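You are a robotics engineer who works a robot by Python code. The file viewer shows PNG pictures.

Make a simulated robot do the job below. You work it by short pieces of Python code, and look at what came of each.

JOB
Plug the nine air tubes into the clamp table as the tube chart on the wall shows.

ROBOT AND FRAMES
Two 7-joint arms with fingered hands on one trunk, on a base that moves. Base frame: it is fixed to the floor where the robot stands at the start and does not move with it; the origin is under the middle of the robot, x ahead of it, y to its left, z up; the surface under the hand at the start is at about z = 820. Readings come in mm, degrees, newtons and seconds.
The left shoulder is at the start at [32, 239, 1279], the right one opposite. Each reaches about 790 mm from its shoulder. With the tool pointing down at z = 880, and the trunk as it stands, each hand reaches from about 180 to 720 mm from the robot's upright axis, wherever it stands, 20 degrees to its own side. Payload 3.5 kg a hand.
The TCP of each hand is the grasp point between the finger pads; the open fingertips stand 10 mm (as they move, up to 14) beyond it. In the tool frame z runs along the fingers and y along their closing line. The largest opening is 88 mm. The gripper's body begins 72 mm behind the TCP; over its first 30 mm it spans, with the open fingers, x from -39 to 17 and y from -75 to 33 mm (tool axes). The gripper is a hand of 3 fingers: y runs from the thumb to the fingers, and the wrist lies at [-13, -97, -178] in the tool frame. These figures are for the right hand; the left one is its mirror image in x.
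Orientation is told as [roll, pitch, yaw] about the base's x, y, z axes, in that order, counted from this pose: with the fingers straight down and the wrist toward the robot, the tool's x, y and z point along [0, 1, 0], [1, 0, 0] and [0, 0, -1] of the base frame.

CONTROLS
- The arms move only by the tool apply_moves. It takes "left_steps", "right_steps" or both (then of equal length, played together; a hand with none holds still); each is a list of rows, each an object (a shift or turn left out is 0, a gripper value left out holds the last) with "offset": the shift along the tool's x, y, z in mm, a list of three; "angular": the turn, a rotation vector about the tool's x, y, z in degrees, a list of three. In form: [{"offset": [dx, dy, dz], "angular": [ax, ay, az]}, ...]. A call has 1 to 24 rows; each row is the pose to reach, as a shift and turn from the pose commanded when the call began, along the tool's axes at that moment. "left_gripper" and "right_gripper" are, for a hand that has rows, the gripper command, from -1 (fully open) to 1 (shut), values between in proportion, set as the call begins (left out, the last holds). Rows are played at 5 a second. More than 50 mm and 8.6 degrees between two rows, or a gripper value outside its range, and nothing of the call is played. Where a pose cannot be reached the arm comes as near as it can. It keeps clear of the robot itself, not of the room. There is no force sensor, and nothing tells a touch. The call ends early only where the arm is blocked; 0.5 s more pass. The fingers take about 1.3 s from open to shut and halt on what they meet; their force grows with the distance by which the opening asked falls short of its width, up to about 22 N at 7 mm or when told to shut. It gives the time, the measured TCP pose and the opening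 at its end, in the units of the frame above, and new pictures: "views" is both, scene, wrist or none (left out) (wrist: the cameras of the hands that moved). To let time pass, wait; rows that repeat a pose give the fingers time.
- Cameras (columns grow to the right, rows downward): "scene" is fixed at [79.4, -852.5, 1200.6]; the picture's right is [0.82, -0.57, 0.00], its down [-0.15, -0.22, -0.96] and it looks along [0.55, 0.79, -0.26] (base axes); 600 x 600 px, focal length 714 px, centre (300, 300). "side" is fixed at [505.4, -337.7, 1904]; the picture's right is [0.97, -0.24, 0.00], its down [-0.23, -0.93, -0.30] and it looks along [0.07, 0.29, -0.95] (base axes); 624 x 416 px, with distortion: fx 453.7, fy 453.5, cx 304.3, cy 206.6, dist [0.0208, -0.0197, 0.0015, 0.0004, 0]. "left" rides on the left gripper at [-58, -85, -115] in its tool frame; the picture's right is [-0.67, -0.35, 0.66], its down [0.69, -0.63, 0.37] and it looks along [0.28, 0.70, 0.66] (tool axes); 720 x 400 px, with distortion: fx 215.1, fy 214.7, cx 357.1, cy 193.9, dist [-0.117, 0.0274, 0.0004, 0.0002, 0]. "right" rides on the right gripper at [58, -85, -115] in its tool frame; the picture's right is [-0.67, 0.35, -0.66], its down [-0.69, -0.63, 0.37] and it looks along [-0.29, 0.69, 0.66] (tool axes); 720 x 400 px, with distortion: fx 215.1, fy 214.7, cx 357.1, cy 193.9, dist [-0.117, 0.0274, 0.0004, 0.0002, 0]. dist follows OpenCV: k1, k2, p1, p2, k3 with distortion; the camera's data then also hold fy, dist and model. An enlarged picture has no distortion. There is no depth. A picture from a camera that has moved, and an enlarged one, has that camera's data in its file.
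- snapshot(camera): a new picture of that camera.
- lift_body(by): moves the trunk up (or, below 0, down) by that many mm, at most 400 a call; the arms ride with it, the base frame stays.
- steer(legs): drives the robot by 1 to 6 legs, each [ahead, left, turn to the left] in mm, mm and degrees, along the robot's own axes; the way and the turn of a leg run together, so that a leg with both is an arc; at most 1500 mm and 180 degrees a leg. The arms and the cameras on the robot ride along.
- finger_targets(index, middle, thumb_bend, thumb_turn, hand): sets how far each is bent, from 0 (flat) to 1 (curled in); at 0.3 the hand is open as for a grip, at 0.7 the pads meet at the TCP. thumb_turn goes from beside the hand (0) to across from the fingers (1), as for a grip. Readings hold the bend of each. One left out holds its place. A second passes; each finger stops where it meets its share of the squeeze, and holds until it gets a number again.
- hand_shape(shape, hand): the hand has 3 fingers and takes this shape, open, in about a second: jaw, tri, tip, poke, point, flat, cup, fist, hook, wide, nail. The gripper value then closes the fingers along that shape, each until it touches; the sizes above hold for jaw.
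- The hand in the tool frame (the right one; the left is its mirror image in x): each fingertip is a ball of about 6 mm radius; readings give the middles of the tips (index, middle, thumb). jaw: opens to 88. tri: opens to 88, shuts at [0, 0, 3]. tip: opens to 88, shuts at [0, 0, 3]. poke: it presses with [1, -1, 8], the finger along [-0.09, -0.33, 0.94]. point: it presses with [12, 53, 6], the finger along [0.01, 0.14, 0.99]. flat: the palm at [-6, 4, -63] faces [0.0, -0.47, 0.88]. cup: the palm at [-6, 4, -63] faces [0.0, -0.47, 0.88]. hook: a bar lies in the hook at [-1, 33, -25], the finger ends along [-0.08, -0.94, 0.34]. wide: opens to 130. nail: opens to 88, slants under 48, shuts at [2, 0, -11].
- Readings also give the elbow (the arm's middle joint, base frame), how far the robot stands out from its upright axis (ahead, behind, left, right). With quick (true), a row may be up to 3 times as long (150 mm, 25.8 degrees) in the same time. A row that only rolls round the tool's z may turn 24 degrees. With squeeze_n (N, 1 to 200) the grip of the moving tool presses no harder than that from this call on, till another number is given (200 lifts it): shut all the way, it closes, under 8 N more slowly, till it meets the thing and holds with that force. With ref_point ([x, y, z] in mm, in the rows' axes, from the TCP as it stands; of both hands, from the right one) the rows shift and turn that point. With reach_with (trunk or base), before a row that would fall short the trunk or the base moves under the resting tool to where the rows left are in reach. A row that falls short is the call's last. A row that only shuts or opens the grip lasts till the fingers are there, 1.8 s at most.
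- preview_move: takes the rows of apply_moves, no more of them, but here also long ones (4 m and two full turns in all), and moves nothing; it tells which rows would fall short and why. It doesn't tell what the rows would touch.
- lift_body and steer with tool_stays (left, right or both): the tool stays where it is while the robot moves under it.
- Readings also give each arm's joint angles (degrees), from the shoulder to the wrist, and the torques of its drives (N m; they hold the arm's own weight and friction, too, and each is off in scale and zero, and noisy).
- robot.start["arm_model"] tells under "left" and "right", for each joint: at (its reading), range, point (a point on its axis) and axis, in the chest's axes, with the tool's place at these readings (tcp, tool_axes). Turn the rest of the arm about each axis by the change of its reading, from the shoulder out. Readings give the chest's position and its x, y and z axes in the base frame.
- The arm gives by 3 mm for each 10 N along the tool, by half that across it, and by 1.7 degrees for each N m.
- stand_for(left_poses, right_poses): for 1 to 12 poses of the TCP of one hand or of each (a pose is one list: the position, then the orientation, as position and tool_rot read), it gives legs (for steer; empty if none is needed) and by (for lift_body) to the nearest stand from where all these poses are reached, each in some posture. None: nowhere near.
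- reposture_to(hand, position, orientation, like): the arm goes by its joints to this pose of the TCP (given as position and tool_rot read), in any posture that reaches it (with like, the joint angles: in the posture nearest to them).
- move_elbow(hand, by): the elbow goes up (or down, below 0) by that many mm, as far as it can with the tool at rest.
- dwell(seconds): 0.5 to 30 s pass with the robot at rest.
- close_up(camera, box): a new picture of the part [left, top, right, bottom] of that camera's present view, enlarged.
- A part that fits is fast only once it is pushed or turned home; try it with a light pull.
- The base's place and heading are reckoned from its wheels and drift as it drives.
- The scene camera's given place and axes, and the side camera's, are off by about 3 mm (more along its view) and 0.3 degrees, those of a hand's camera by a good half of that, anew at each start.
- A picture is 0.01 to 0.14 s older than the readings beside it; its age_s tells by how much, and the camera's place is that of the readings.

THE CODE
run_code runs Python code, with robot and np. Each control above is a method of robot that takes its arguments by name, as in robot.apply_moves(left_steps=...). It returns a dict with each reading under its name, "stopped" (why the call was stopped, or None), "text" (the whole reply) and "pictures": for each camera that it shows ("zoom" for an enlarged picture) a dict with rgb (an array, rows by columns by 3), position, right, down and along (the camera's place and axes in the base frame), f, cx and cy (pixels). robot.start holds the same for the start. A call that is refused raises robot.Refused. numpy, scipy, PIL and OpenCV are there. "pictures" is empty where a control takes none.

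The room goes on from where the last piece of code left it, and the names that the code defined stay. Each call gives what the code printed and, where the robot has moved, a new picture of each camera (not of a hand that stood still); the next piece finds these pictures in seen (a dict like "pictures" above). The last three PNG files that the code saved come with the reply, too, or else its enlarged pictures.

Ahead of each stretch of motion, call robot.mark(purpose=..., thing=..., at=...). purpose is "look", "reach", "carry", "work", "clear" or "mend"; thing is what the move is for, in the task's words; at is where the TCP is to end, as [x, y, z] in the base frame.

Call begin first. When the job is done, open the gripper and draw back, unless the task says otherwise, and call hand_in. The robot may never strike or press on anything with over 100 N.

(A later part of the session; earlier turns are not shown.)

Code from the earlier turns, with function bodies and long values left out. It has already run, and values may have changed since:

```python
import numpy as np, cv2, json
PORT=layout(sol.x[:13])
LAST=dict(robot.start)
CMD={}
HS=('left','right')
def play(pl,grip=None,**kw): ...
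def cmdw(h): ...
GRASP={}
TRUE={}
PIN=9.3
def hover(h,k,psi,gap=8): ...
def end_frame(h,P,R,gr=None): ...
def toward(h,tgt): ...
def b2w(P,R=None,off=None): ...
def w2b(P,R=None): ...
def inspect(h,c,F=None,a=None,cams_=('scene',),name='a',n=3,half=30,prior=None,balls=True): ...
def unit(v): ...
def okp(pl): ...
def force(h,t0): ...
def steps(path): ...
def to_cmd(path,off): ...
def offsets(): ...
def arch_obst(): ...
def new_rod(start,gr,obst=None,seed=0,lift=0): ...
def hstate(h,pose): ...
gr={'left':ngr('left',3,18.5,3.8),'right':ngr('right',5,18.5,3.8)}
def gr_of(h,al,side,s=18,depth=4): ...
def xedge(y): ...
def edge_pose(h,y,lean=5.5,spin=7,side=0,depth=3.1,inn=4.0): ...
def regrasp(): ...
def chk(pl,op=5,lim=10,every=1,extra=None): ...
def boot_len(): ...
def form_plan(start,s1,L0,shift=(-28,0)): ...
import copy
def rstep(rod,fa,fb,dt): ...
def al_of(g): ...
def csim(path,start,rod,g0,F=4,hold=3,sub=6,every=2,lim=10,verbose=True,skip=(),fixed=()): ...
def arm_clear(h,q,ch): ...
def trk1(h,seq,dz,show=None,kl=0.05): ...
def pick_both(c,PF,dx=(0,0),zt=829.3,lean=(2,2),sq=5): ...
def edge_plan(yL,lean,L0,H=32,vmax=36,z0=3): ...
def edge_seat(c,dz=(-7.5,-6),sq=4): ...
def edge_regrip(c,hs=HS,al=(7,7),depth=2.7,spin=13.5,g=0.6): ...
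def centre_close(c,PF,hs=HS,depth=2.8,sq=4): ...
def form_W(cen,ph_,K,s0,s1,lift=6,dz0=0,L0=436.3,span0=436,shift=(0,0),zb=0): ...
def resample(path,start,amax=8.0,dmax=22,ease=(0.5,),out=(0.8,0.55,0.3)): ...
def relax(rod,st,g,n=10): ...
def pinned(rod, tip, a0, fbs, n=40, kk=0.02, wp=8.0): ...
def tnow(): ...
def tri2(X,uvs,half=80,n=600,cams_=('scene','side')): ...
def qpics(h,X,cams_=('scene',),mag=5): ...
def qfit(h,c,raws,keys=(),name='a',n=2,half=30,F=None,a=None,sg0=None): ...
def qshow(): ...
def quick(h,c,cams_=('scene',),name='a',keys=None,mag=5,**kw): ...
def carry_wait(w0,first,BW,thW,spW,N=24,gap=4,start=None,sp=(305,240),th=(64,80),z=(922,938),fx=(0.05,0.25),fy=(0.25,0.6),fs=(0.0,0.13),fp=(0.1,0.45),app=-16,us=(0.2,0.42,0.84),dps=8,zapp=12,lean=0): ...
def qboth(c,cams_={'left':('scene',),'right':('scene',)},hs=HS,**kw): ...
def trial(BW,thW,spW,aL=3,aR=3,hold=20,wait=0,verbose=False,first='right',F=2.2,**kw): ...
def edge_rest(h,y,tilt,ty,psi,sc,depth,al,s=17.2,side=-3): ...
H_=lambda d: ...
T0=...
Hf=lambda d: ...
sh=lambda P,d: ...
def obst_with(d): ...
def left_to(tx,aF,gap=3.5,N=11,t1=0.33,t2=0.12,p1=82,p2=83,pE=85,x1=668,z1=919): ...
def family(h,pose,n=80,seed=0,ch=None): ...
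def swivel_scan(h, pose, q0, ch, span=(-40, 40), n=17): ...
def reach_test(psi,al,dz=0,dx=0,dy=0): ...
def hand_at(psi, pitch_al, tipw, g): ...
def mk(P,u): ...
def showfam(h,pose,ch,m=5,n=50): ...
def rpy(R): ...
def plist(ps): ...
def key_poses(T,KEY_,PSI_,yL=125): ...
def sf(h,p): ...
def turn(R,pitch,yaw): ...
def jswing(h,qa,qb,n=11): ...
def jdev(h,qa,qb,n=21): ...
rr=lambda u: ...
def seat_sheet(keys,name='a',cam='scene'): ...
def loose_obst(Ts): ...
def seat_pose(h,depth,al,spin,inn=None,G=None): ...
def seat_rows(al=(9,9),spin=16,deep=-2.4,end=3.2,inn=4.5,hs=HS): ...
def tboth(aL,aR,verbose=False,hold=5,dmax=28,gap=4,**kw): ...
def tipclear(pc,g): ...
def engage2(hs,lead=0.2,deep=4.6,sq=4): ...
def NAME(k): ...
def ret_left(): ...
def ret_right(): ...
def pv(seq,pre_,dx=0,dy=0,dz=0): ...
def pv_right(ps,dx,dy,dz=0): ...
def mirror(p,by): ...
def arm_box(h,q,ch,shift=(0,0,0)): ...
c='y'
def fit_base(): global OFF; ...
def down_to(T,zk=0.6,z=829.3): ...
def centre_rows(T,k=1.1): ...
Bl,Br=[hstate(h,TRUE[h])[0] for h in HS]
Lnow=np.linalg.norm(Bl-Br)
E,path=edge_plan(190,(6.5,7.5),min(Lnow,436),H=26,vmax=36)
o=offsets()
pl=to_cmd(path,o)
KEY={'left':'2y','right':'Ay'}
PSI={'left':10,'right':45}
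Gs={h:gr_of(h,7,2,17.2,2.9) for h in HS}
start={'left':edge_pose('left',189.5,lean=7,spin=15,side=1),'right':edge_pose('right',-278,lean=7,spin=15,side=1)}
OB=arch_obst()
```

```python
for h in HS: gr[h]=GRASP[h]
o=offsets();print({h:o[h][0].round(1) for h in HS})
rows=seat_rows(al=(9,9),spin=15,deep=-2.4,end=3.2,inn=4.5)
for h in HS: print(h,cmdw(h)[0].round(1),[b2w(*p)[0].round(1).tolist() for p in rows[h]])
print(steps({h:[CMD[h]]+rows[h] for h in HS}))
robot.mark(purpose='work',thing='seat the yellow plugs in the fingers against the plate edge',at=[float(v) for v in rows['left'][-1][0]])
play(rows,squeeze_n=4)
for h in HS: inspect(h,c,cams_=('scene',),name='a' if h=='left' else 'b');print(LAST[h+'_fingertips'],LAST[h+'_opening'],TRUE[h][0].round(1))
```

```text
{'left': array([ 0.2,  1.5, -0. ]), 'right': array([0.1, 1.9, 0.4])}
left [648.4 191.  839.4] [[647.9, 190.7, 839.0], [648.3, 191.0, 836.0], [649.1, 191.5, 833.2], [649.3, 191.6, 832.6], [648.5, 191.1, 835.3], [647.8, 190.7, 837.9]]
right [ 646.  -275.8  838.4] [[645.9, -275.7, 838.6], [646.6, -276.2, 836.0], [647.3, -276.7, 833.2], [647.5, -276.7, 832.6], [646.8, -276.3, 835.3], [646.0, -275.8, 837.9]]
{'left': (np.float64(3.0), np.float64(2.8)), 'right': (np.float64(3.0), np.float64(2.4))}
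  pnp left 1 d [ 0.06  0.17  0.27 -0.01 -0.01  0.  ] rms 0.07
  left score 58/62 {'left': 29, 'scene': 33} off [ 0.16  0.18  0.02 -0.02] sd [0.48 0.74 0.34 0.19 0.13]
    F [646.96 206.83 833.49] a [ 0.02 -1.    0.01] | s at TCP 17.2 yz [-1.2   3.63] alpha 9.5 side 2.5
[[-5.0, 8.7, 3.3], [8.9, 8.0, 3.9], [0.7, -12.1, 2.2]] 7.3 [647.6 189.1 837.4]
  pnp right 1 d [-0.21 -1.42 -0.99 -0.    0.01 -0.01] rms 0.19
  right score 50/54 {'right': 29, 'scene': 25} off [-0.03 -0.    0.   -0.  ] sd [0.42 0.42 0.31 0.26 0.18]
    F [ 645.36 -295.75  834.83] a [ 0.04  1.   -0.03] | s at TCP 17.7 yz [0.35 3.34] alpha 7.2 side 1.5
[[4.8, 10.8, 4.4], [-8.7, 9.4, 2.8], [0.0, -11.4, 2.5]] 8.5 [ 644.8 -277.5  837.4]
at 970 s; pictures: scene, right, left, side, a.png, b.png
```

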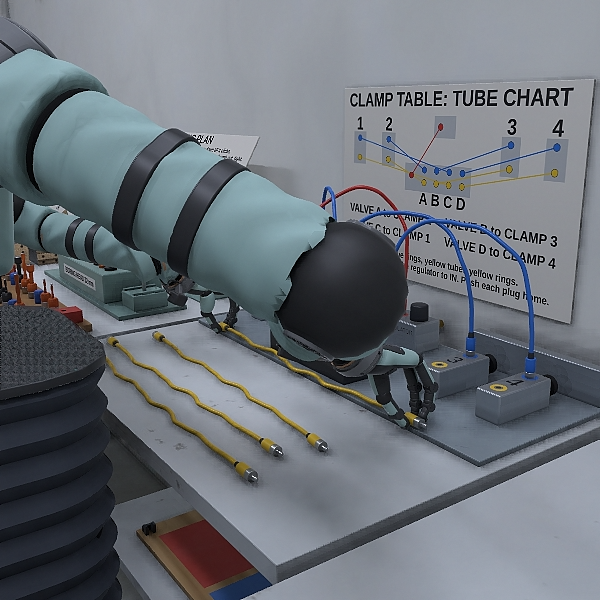

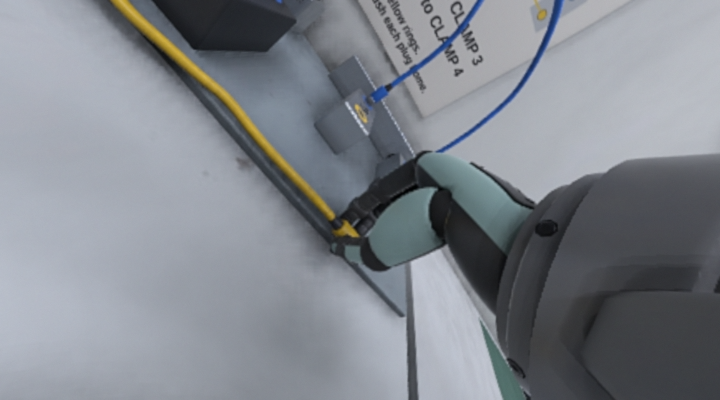

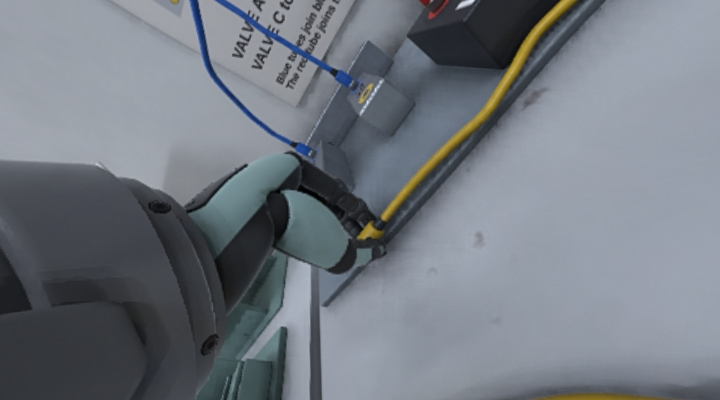

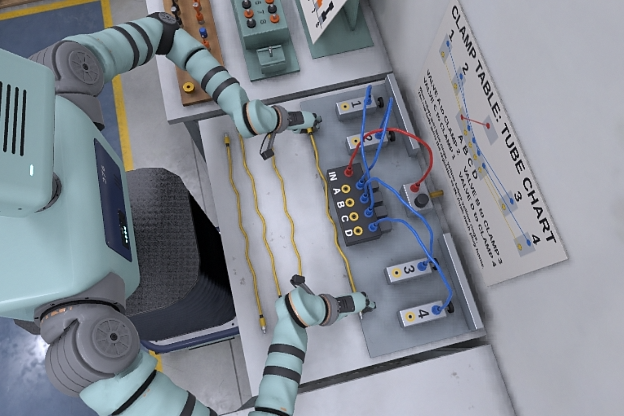

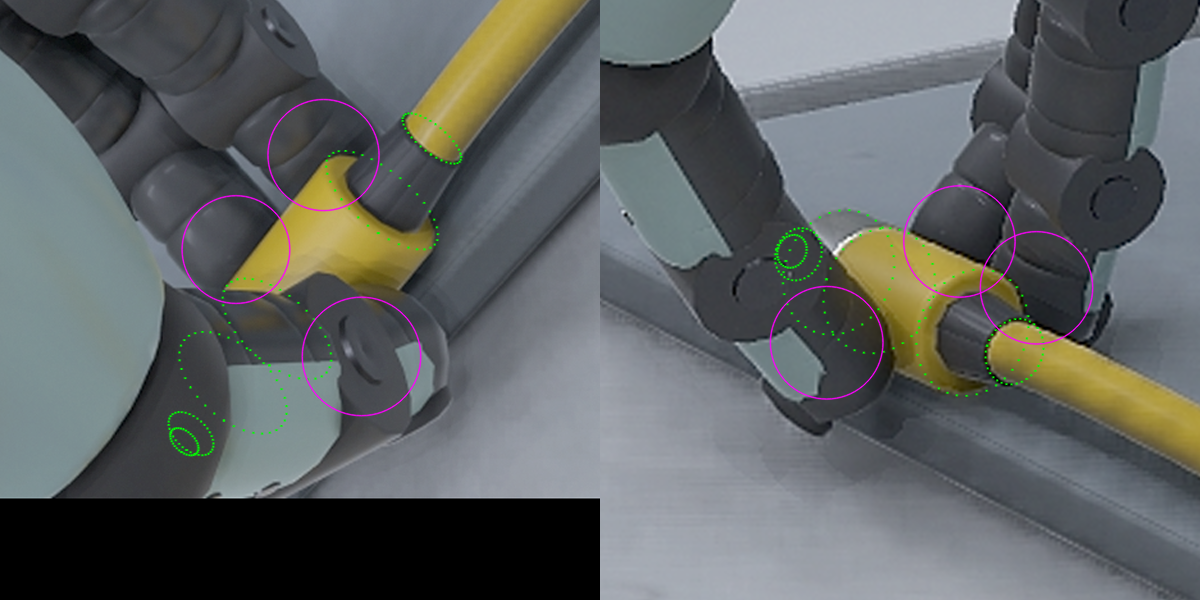

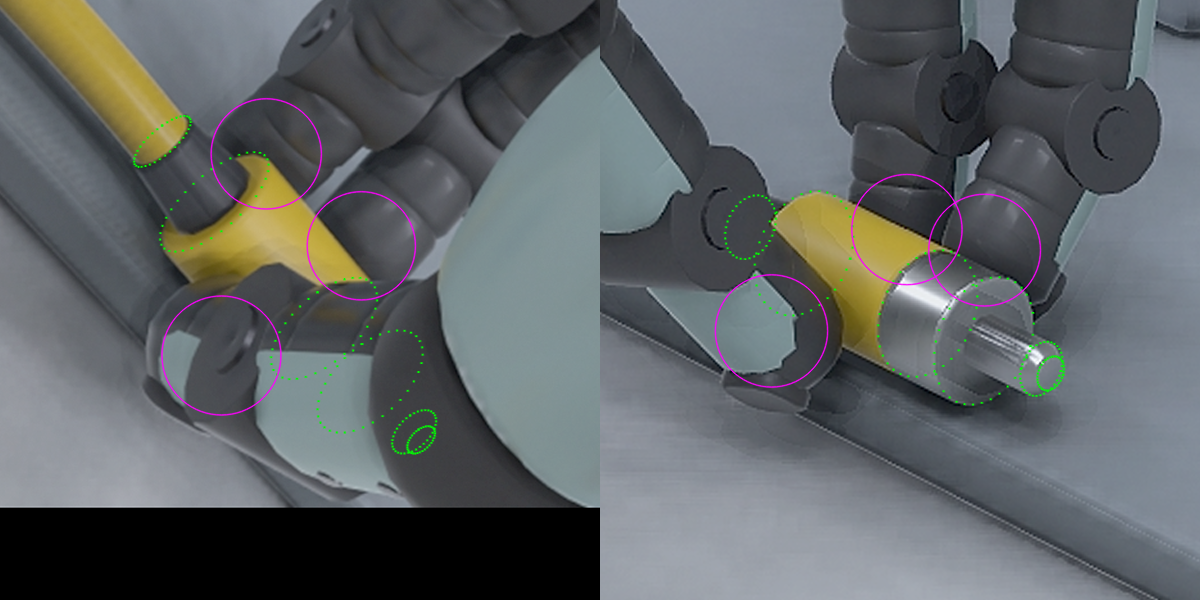

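```python
start,w_=regrasp();print(np.round(w_,1),boot_len());G0=dict(gr);o=offsets()
p,w0n=form_plan(start,15,L0=436,shift=(-26,25));p={h:p[h][1:] for h in HS}
rod0=new_rod(start,G0,obst=OB);gnow,rod1,o1=csim(p,start,rod0,G0,hold=2,sub=4,every=3)
plf=to_cmd(p,o);print(steps({h:[CMD[h]]+plf[h] for h in HS}));chk(plf,op=0,lim=5)
st1={h:p[h][-1] for h in HS}
pc,g2,rod2=tboth(al_of(gnow['left'])+3.5,al_of(gnow['right'])+3.3,th=(70,90),sp=(300,220),fs=(0.05,0.25),us=(0.22,0.45,0.82))
plc=to_cmd(pc,o);full={h:plf[h]+plc[h]+[(plc[h][-1][0]-[0,0,26],plc[h][-1][1])] for h in HS};print(okp(full)[1][:250]);gr.update(G0)
```

```text
[   0.   647.8  172.8  833.7  646.6 -261.8  833.9    0.4   -1.6   14.9   15.1] 434.629684260186
 3 L al -8.0 tw +0.1 sd +2.0 a= 7.7 | R al -8.0 tw -0.0 sd -2.1 a= 5.3 | mid [644. -43. 861.] gap 72 [] []
 6 L al -7.6 tw +0.1 sd +2.0 a= 5.6 | R al -7.6 tw +0.1 sd -2.1 a= 3.0 | mid [629. -37. 897.] gap 77 [] []
 9 L al -0.1 tw -0.0 sd -0.8 a= 5.2 | R al -0.0 tw -0.1 sd +0.6 a= 2.5 | mid [634. -29. 937.] gap 74 [] []
12 L al +0.4 tw +0.0 sd -0.8 a= 5.8 | R al +0.4 tw -0.0 sd +0.7 a= 2.9 | mid [635. -20. 973.] gap 73 [] []
13 L al +0.3 tw +0.0 sd -0.8 a= 5.9 | R al +0.4 tw +0.0 sd +0.7 a= 3.0 | mid [635. -20. 973.] gap 74 [] []
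{'left': (np.float64(7.6), np.float64(7.4)), 'right': (np.float64(13.8), np.float64(7.9))}
  left [(0, (4.9, 'thumb', 'plate'))]
  right []
{'th': (70, 90), 'sp': (300, 220), 'fs': (0.05, 0.25), 'us': (0.22, 0.45, 0.82)} rows 13 arrive 11.6 7.4 mom 6.2 4.9 | +1s 15.4 10.4 mid [ 707.   63. 1093.] gap 3 max mom 8.2
every row is in reach
at 970 s; pictures: scene, side
```

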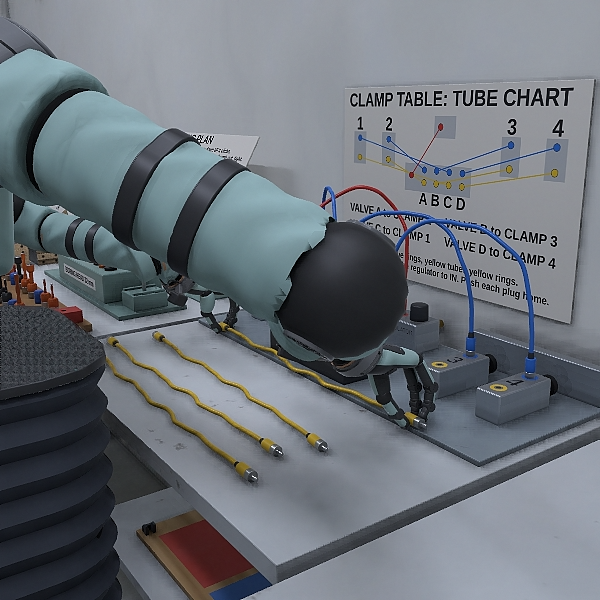

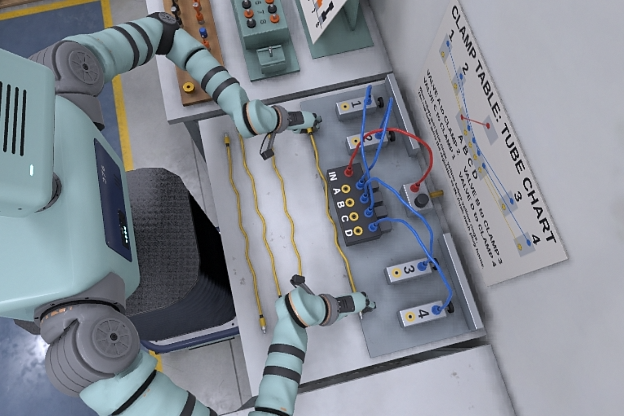

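```python
robot.mark(purpose='carry',thing='yellow tube for valve A to clamp 2',at=[float(v) for v in plf['left'][-1][0]])
play(plf,squeeze_n=4)
for h in HS: gr[h]=GRASP[h]=gnow[h]
for h in HS: inspect(h,c,cams_=('scene','side'),name='a' if h=='left' else 'b');print(LAST[h+'_fingertips'],LAST[h+'_opening'],TRUE[h][0].round(1))
```

```text
pnp left 12 d [-0.3  -0.7  -1.15 -0.11  0.1  -0.07] rms 0.3
  left score 31/51 {'left': 26, 'scene': 0, 'side': 25} off [-0.04 -0.02 -0.   -0.   -0.01  0.04] sd [0.22 0.17 0.3  0.2  0.17]
    F [619.18 187.99 844.26] a [ 0.07 -0.68  0.73] | s at TCP 16.9 yz [-2.17  4.14] alpha 8.3 side 6.6
[[-5.0, 8.7, 3.3], [8.6, 7.4, 3.2], [0.0, -13.0, 3.7]] 5.5 [621.5 179.3 860.2]
  pnp right 10 d [ 0.54 -1.05  0.73  0.02 -0.04 -0.02] rms 0.39
  right score 46/58 {'right': 27, 'scene': 0, 'side': 31} off [ 0.13  0.02  0.   -0.   -0.06 -0.13] sd [0.23 0.16 0.34 0.14 0.15]
    F [ 621.67 -226.69  846.27] a [-0.01  0.71  0.7 ] | s at TCP 17.4 yz [-0.33  4.58] alpha 4.7 side 0.2
[[4.8, 10.8, 4.4], [-8.7, 9.4, 2.8], [0.4, -12.7, 3.8]] 6.7 [ 620.7 -217.1  861.9]
at 972 s; pictures: scene, right, left, side, a.png, b.png
```

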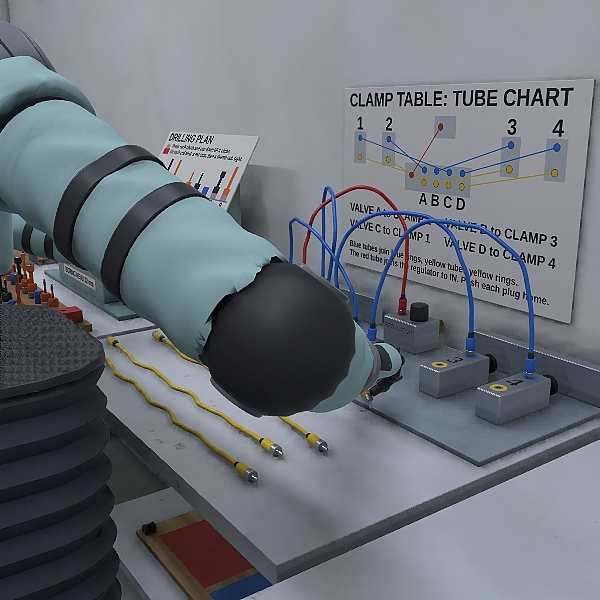

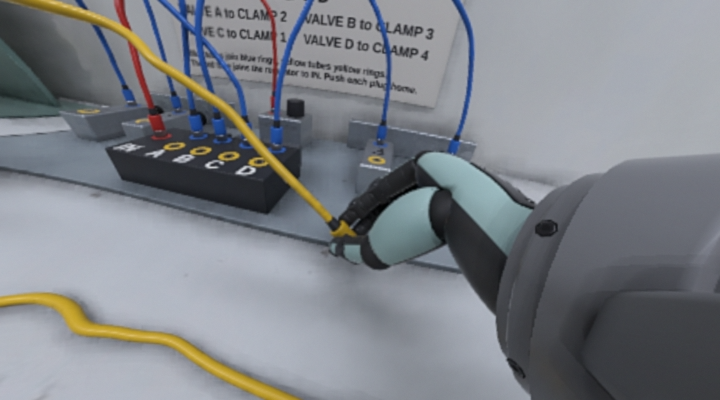

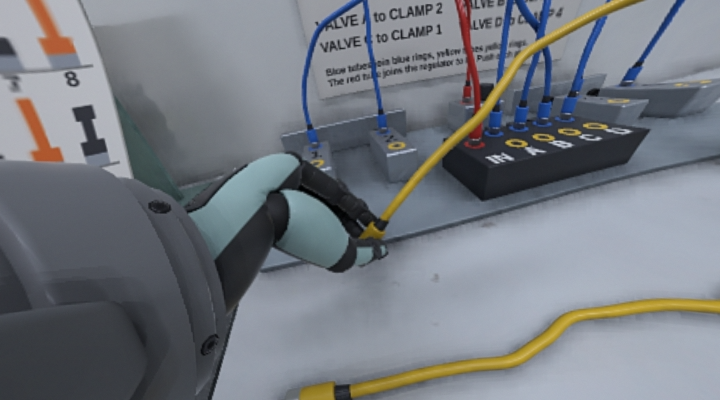

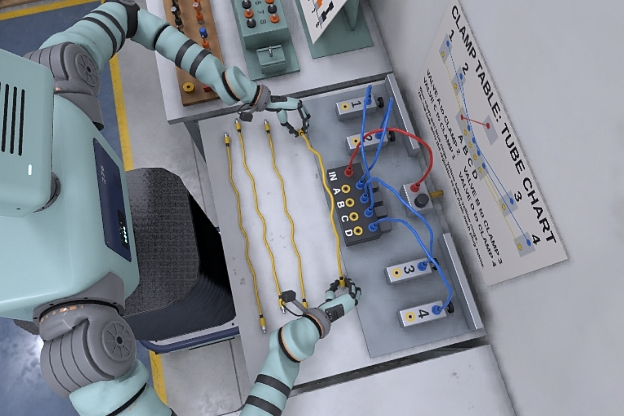

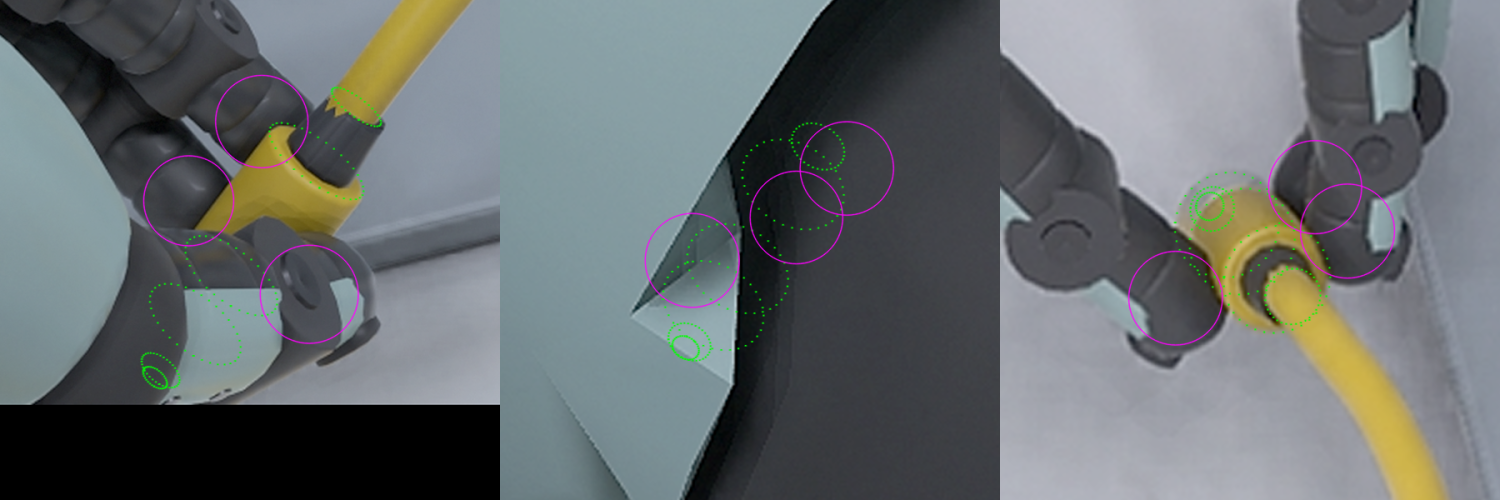

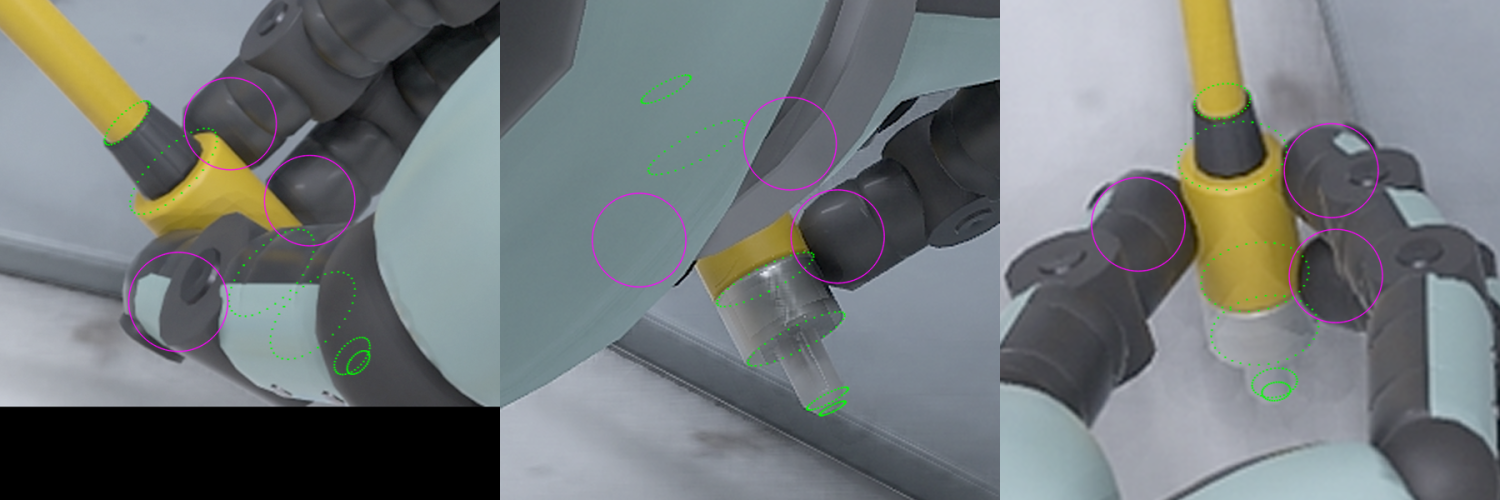

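```python
for h in HS: inspect(h,c,cams_=('side',) if h=='left' else ('side','scene'),name='a' if h=='left' else None,n=4)
st1,w0n=regrasp();gnow=dict(gr);o=offsets();print(np.round(w0n,1),{h:o[h][0].round(1) for h in HS})
def settle_rod(rod,st,g,obst):
    rod=copy.deepcopy(rod);e=[end_frame(h,*st[h],g[h]) for h in HS]
    for k in range(20): rstep(rod,*e,0.05)
    return rod
rod1=settle_rod(rod1,st1,gnow,OB);print(rod1.P[12].round())
a0={h:al_of(gnow[h]) for h in HS}
for kw in (dict(th=(70,90),sp=(300,220),us=(0.22,0.45,0.82)),dict(th=(70,90),sp=(325,270),us=(0.22,0.45,0.82)),dict(th=(74,96),sp=(320,250),us=(0.25,0.5,0.82)),dict(th=(76,100),sp=(315,240),us=(0.28,0.55,0.84))):
    pc,g2,rod2=tboth(a0['left']+2,a0['right']+2,dmax=38,fs=(0.05,0.25),**kw)
```

```text
pnp left 12 d [-0.43 -0.74 -0.35 -0.04  0.03 -0.06] rms 0.31
  left score 33/53 {'left': 27, 'side': 26} off [-0.06 -0.03 -0.01  0.06] sd [0.22 0.17 0.3  0.18 0.16]
    F [619.18 187.71 844.16] a [ 0.07 -0.67  0.74] | s at TCP 16.8 yz [-2.26  4.15] alpha 9.1 side 6.6
  pnp right 10 d [-0.28 -0.51  0.35  0.02 -0.04  0.01] rms 0.37
  right score 47/58 {'right': 27, 'side': 31, 'scene': 0} off [ 0.08  0.01 -0.04 -0.07  0.    0.  ] sd [0.24 0.16 0.34 0.14 0.15]
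    F [ 621.63 -226.7   846.34] a [-0.01  0.72  0.7 ] | s at TCP 17.4 yz [-0.3   4.56] alpha 4.6 side 0.3
[   0.   621.7  165.   869.3  621.4 -202.4  870.1   47.7   44.3   14.8   15. ] {'left': array([0.7, 1.7, 1.3]), 'right': array([ 0.1,  1.2, -0.7])}
[637. -18. 973.]
{'fs': (0.05, 0.25), 'th': (70, 90), 'sp': (300, 220), 'us': (0.22, 0.45, 0.82)} rows 12 arrive 14.5 8.3 mom 5.9 4.4 | +1s 18.3 11.3 mid [ 707.   63. 1092.] gap 4 max mom 8.6
{'fs': (0.05, 0.25), 'th': (70, 90), 'sp': (325, 270), 'us': (0.22, 0.45, 0.82)} rows 13 arrive 13.0 6.7 mom 6.5 5.1 | +1s 16.9 9.9 mid [ 707.   64. 1093.] gap 3 max mom 9.6
{'fs': (0.05, 0.25), 'th': (74, 96), 'sp': (320, 250), 'us': (0.25, 0.5, 0.82)} rows 13 arrive 12.3 6.1 mom 6.6 5.3 | +1s 16.4 9.3 mid [ 707.   64. 1093.] gap 2 max mom 10.5
{'fs': (0.05, 0.25), 'th': (76, 100), 'sp': (315, 240), 'us': (0.28, 0.55, 0.84)} rows 13 arrive 12.0 5.7 mom 6.9 5.3 | +1s 16.2 8.9 mid [ 707.   64. 1093.] gap 2 max mom 11.2
at 972 s; pictures: a.png
```

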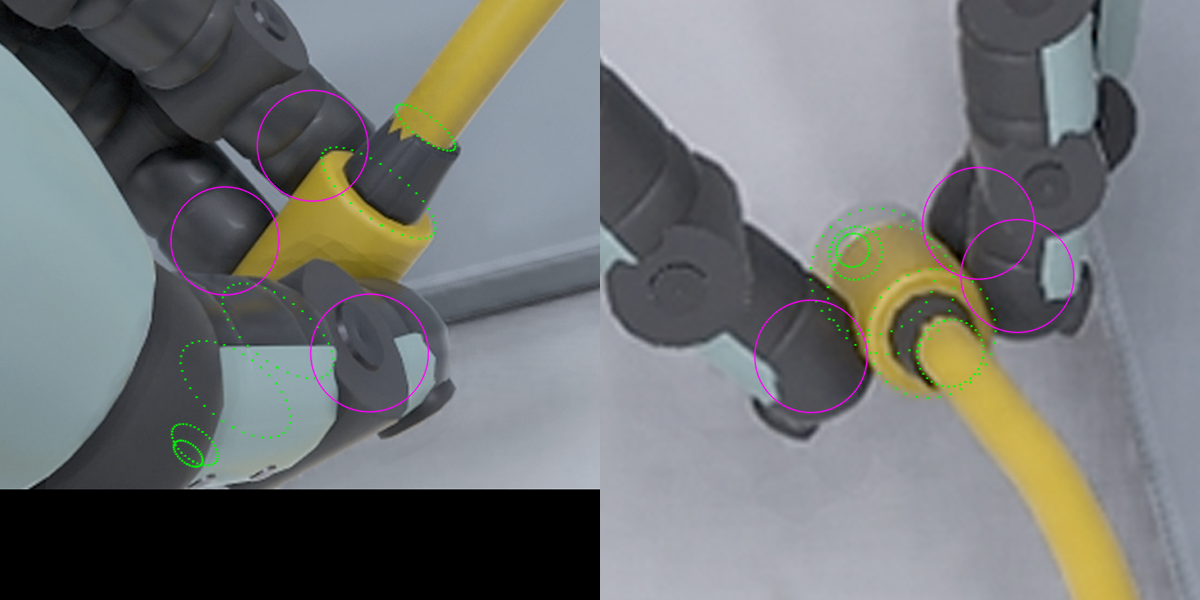

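```python
pc,g2,rod2=tboth(12,6.8,dmax=38,fs=(0.05,0.25),th=(74,96),sp=(320,250),us=(0.25,0.5,0.82),verbose=False)
plc=to_cmd(pc,o);print(steps({h:[CMD[h]]+plc[h] for h in HS}));ok_,t=okp({h:plc[h]+[(plc[h][-1][0]-[0,0,26],plc[h][-1][1])] for h in HS});print(t[:200]);chk(plc,op=0,lim=9);tipclear(pc,gr)
for h in HS: print(h,[p[0].round().tolist() for p in pc[h]])
```

```text
{'fs': (0.05, 0.25), 'th': (74, 96), 'sp': (320, 250), 'us': (0.25, 0.5, 0.82)} rows 13 arrive 12.7 6.3 mom 6.6 5.5 | +1s 16.8 9.6 mid [ 707.   64. 1093.] gap 2 max mom 10.6
{'left': (np.float64(22.7), np.float64(7.6)), 'right': (np.float64(36.5), np.float64(7.9))}
every row is in reach
  left []
  right []
 tip left [26, 37, 46, 53, 59, 64, 69, 51, 37, 20, 9, 5, 4]
 tip right [27, 41, 51, 56, 46, 45, 47, 40, 27, 19, 10, 6, 4]
left [[623.0, 178.0, 869.0], [626.0, 175.0, 885.0], [630.0, 172.0, 898.0], [635.0, 168.0, 907.0], [643.0, 164.0, 914.0], [653.0, 159.0, 919.0], [668.0, 153.0, 923.0], [686.0, 143.0, 922.0], [701.0, 132.0, 918.0], [717.0, 120.0, 912.0], [739.0, 119.0, 904.0], [746.0, 118.0, 900.0], [749.0, 118.0, 899.0]]
right [[620.0, -211.0, 871.0], [619.0, -198.0, 886.0], [618.0, -185.0, 898.0], [618.0, -169.0, 908.0], [617.0, -151.0, 914.0], [618.0, -133.0, 919.0], [618.0, -107.0, 923.0], [625.0, -71.0, 922.0], [643.0, -39.0, 919.0], [665.0, -11.0, 914.0], [681.0, -6.0, 905.0], [685.0, -5.0, 901.0], [686.0, -5.0, 899.0]]
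at 972 s; pictures: scene, side
```

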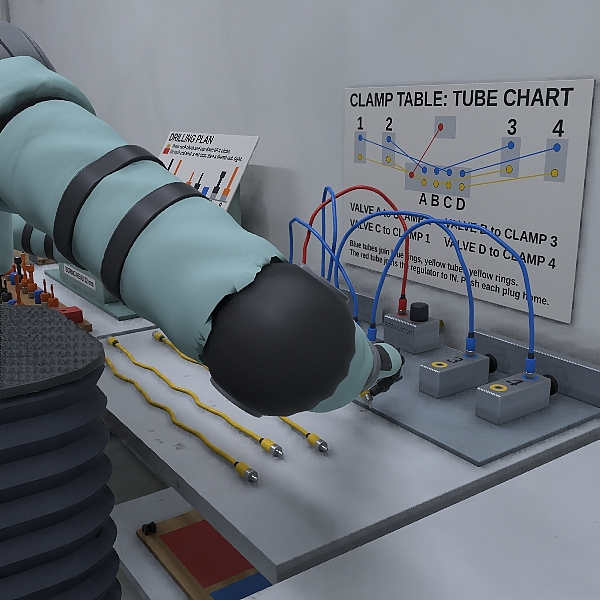

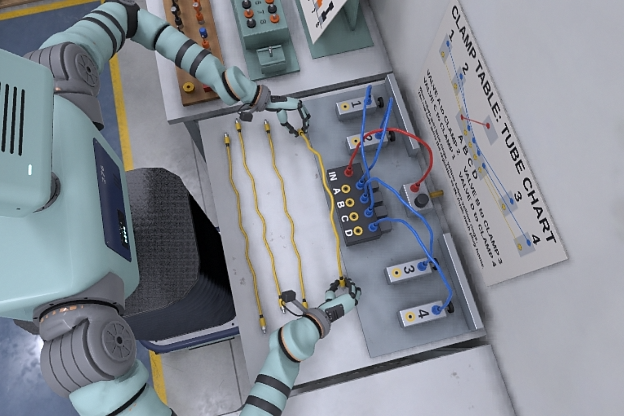

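```python
robot.mark(purpose='carry',thing='yellow tube to valve A and clamp 2',at=[float(v) for v in plc['left'][-1][0]])
play(plc,squeeze_n=4);t_=LAST['time_s']
for h in HS: GRASP[h]=gr[h]
res=qboth(c,{'left':('scene','side'),'right':('scene','side')});qshow();print(t_,[LAST[h+'_fingertips'] for h in HS])
```

```text
left score 69/88 rings 0 {'left': 28, 'scene': 37, 'side': 23} off [-0.5 -0.2  0.1 -0.1 -0.1  0. ] sd [0.2  0.25 0.23 0.12 0.12]
    s 17.2 yz [-2.   3.8] alpha 12.1 side 3.5 | tip [1.5  1.46 2.6 ] tilt [-3.2 -0.3] open 6.2 t 976.6
  right score 59/69 rings 0 {'right': 28, 'scene': 17, 'side': 24} off [-0.1 -1.3  0.1  0.1 -0.1 -0.1] sd [0.21 0.24 0.25 0.13 0.18]
    s 17.1 yz [0.1 5. ] alpha 13.4 side 0.2 | tip [2.23 3.79 3.55] tilt [-4.4 -4.6] open 7.8 t 976.6
976.6 [[[-5.0, 8.7, 3.3], [9.1, 8.4, 4.0], [0.0, -13.0, 3.7]], [[4.7, 9.9, 3.0], [-9.4, 10.0, 4.1], [0.4, -12.7, 3.8]]]
at 977 s; pictures: scene, right, left, side, a.png, b.png
```

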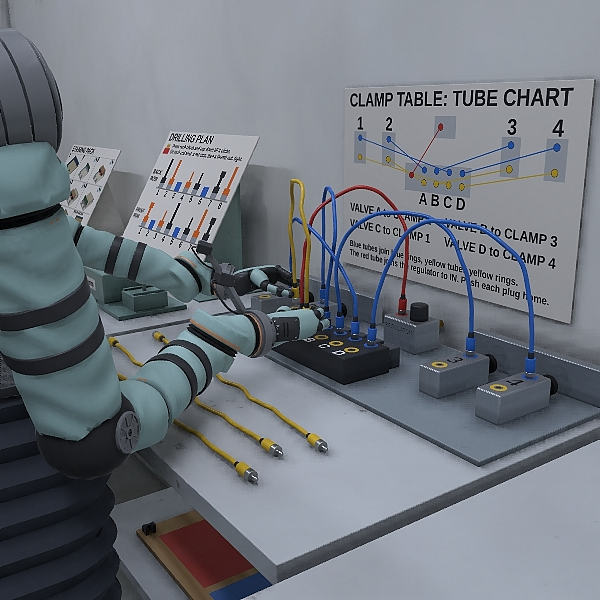

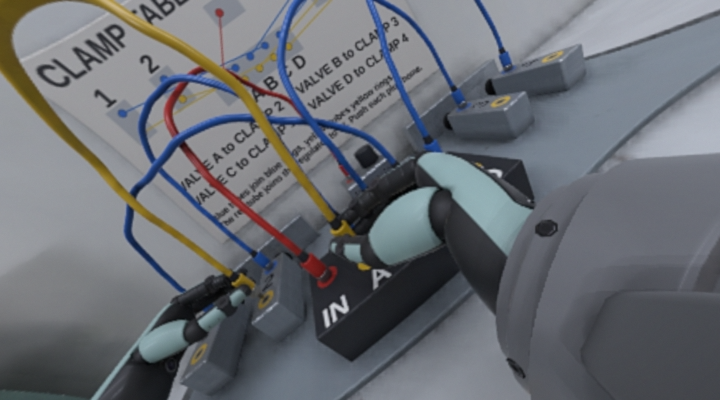

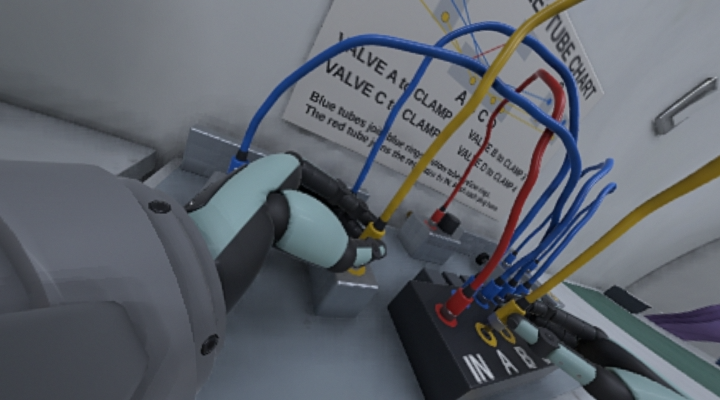

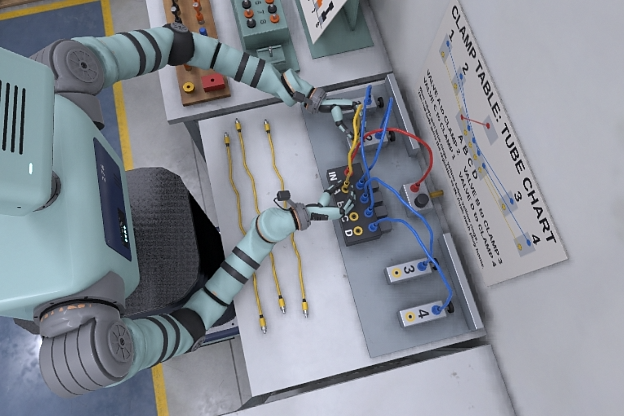

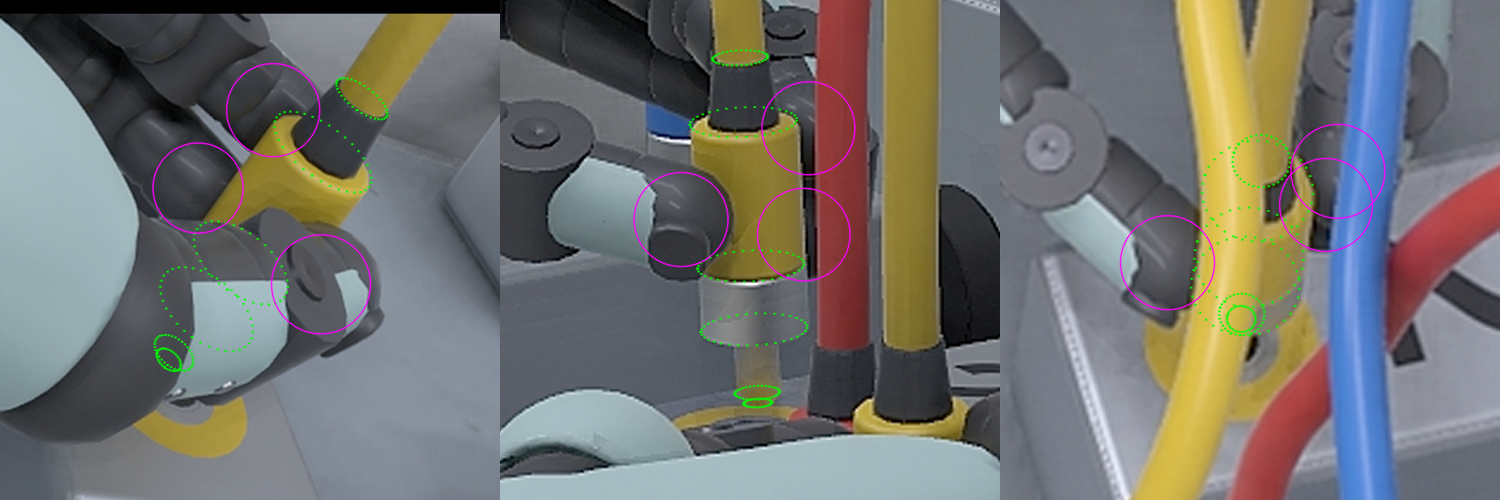

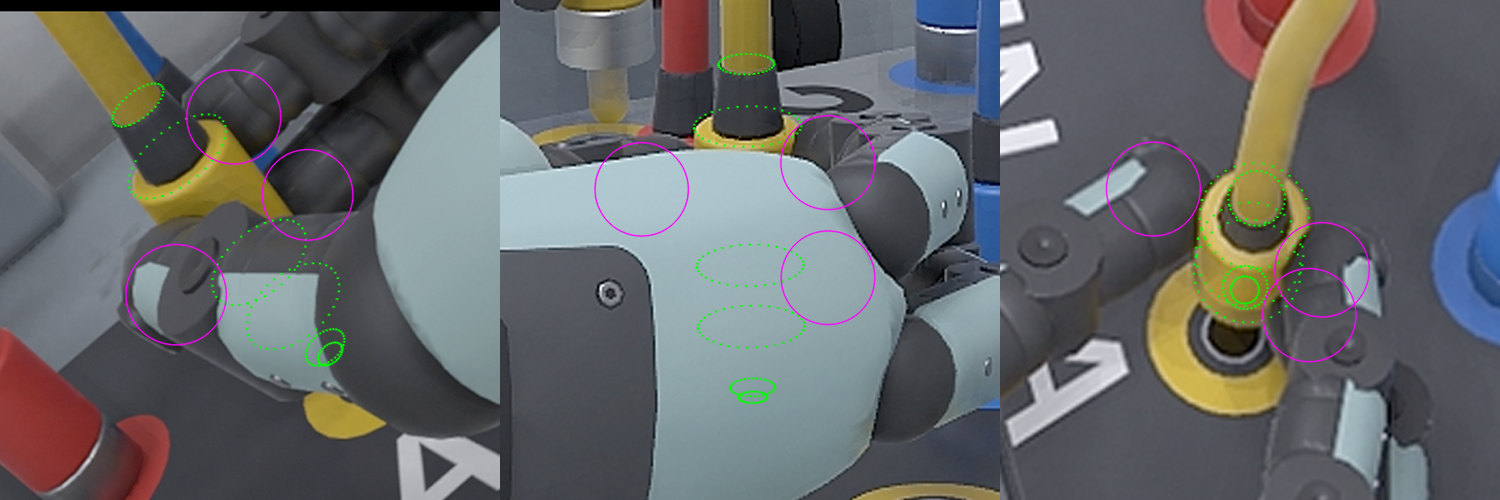

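```python
def tiprep(h):
    P,R=TRUE[h];Ft,at=GRASP[h];F=P+R@Ft;a=R@at;print('   tip',h,(F-PIN*a-PORT[KEY[h]]).round(2),'tilt',np.degrees(a[:2]).round(1),'t',LAST['time_s'])
inspect('right',c,cams_=('left','side'),name='b',n=3,half=26);tiprep('right')
inspect('left',c,cams_=('scene','right'),name='a',n=3,half=26);tiprep('left')
for h in HS: gr[h]=GRASP[h]
```

```text
pnp right 8 d [-0.32  0.3  -0.88 -0.06  0.    0.01] rms 0.25
  right score 67/88 {'right': 28, 'left': 37, 'side': 23} off [ 0.16 -0.11 -0.    0.09 -0.12 -0.23] sd [0.19 0.16 0.2  0.12 0.09]
    F [690.26   1.12 880.27] a [-0.07 -0.08  0.99] | s at TCP 17.2 yz [0.   4.81] alpha 13.1 side 0.2
   tip right [1.99 3.45 3.52] tilt [-4.2 -4.4] t 976.6
  pnp left 2 d [-0.15 -0.33  0.1   0.   -0.    0.  ] rms 0.24
  left score 80/99 {'left': 28, 'scene': 37, 'right': 34} off [-0.02  0.16 -0.07 -0.01  0.01 -0.06] sd [0.32 0.27 0.17 0.1  0.12]
    F [748.62 115.49 879.47] a [-0.06 -0.    1.  ] | s at TCP 17.2 yz [-1.89  4.07] alpha 12.2 side 3.4
   tip left [1.81 1.4  2.66] tilt [-3.3 -0.2] t 976.6
at 977 s; pictures: b.png, a.png
```

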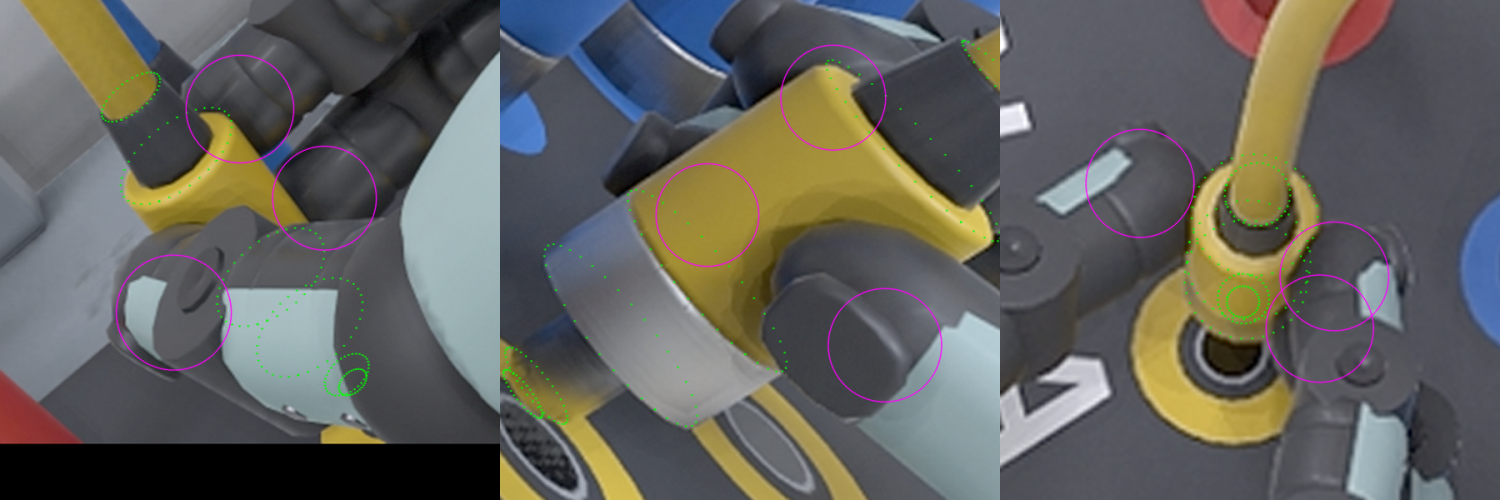

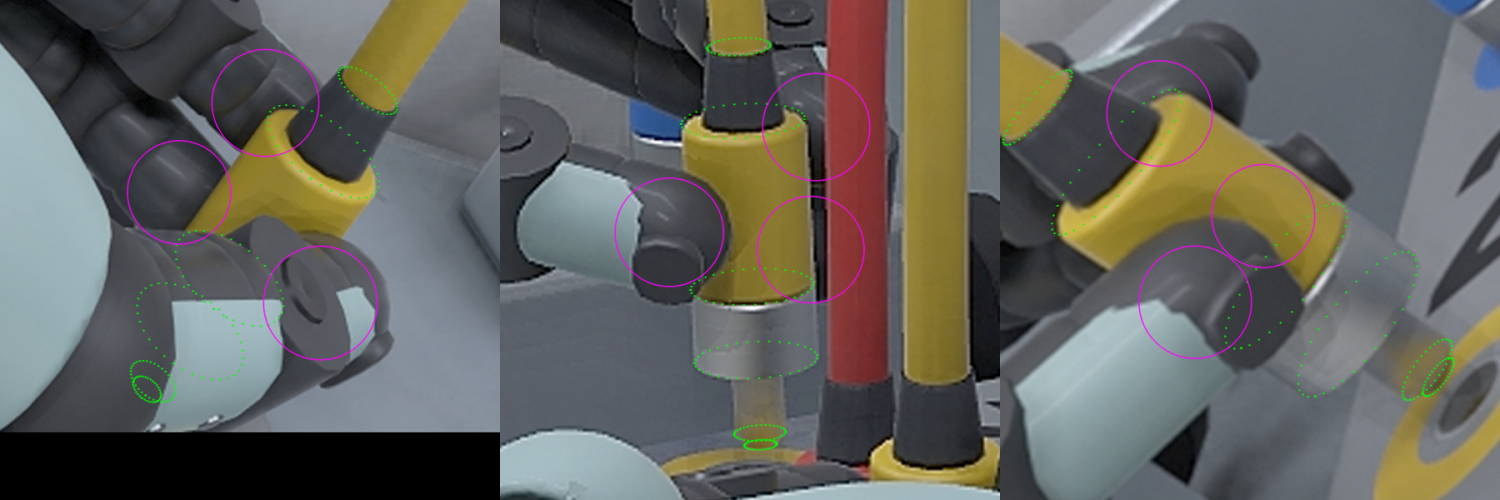

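```python
def engage3(lead,deep=4.6,sq=4,hs=HS):
    rows={}
    for h in hs:
        tg=toward(h,hover(h,KEY[h],PSI[h],1.8));P=tg[0]-lead[h]*unit(tg[1][:,2]*[1,1,0]);rows[h]=[w2b(P-[0,0,d],tg[1]) for d in (-0.4,0.8,1.8+deep*0.55,1.8+deep)]
        T0[h]=np.array(LAST[h+'_joint torques'])
    robot.mark(purpose='work',thing='plug into '+' and '.join(NAME(KEY[h]) for h in hs),at=[float(v) for v in rows[hs[-1]][-1][0]])
    print(steps({h:[CMD[h]]+rows[h] for h in hs}));play(rows,squeeze_n=sq)
engage3({'left':0.5,'right':1.0})
res=qboth(c,{'left':('scene','right'),'right':('left','side')});qshow();print([LAST[h+'_fingertips'] for h in HS],[force(h,T0[h]) for h in HS])
```

```text
{'left': (np.float64(3.5), np.float64(3.3)), 'right': (np.float64(3.5), np.float64(6.1))}
  left score 75/98 rings 0 {'left': 29, 'scene': 36, 'right': 33} off [ 0.6 -0.7 -0.1  0.1 -0.1 -0.5] sd [0.36 0.45 0.23 0.09 0.11]
    s 15.7 yz [-2.1  3.5] alpha 12.9 side 4.8 | tip [ 0.12  0.64 -1.83] tilt [1.2 0.9] open 6.1 t 977.9
  right score 62/79 rings 0 {'right': 26, 'left': 35, 'side': 18} off [-0.6 -0.3 -0.1 -1.4 -0.3  0.1] sd [0.2  0.23 0.36 0.11 0.08]
    s 15.7 yz [-0.8  4.1] alpha 17.4 side -1.9 | tip [ 0.48  0.03 -1.35] tilt [-4.9 -1.4] open 7.2 t 977.9
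[[[-5.0, 8.7, 3.3], [9.1, 8.4, 4.0], [-0.8, -13.1, 2.4]], [[4.9, 8.5, 2.6], [-8.6, 9.5, 3.4], [1.1, -9.8, 1.9]]] [array([ 0.6, -0.5, -3.6]), array([ 2.4,  1.9, -3.1])]
at 978 s; pictures: scene, right, left, side, a.png, b.png
```

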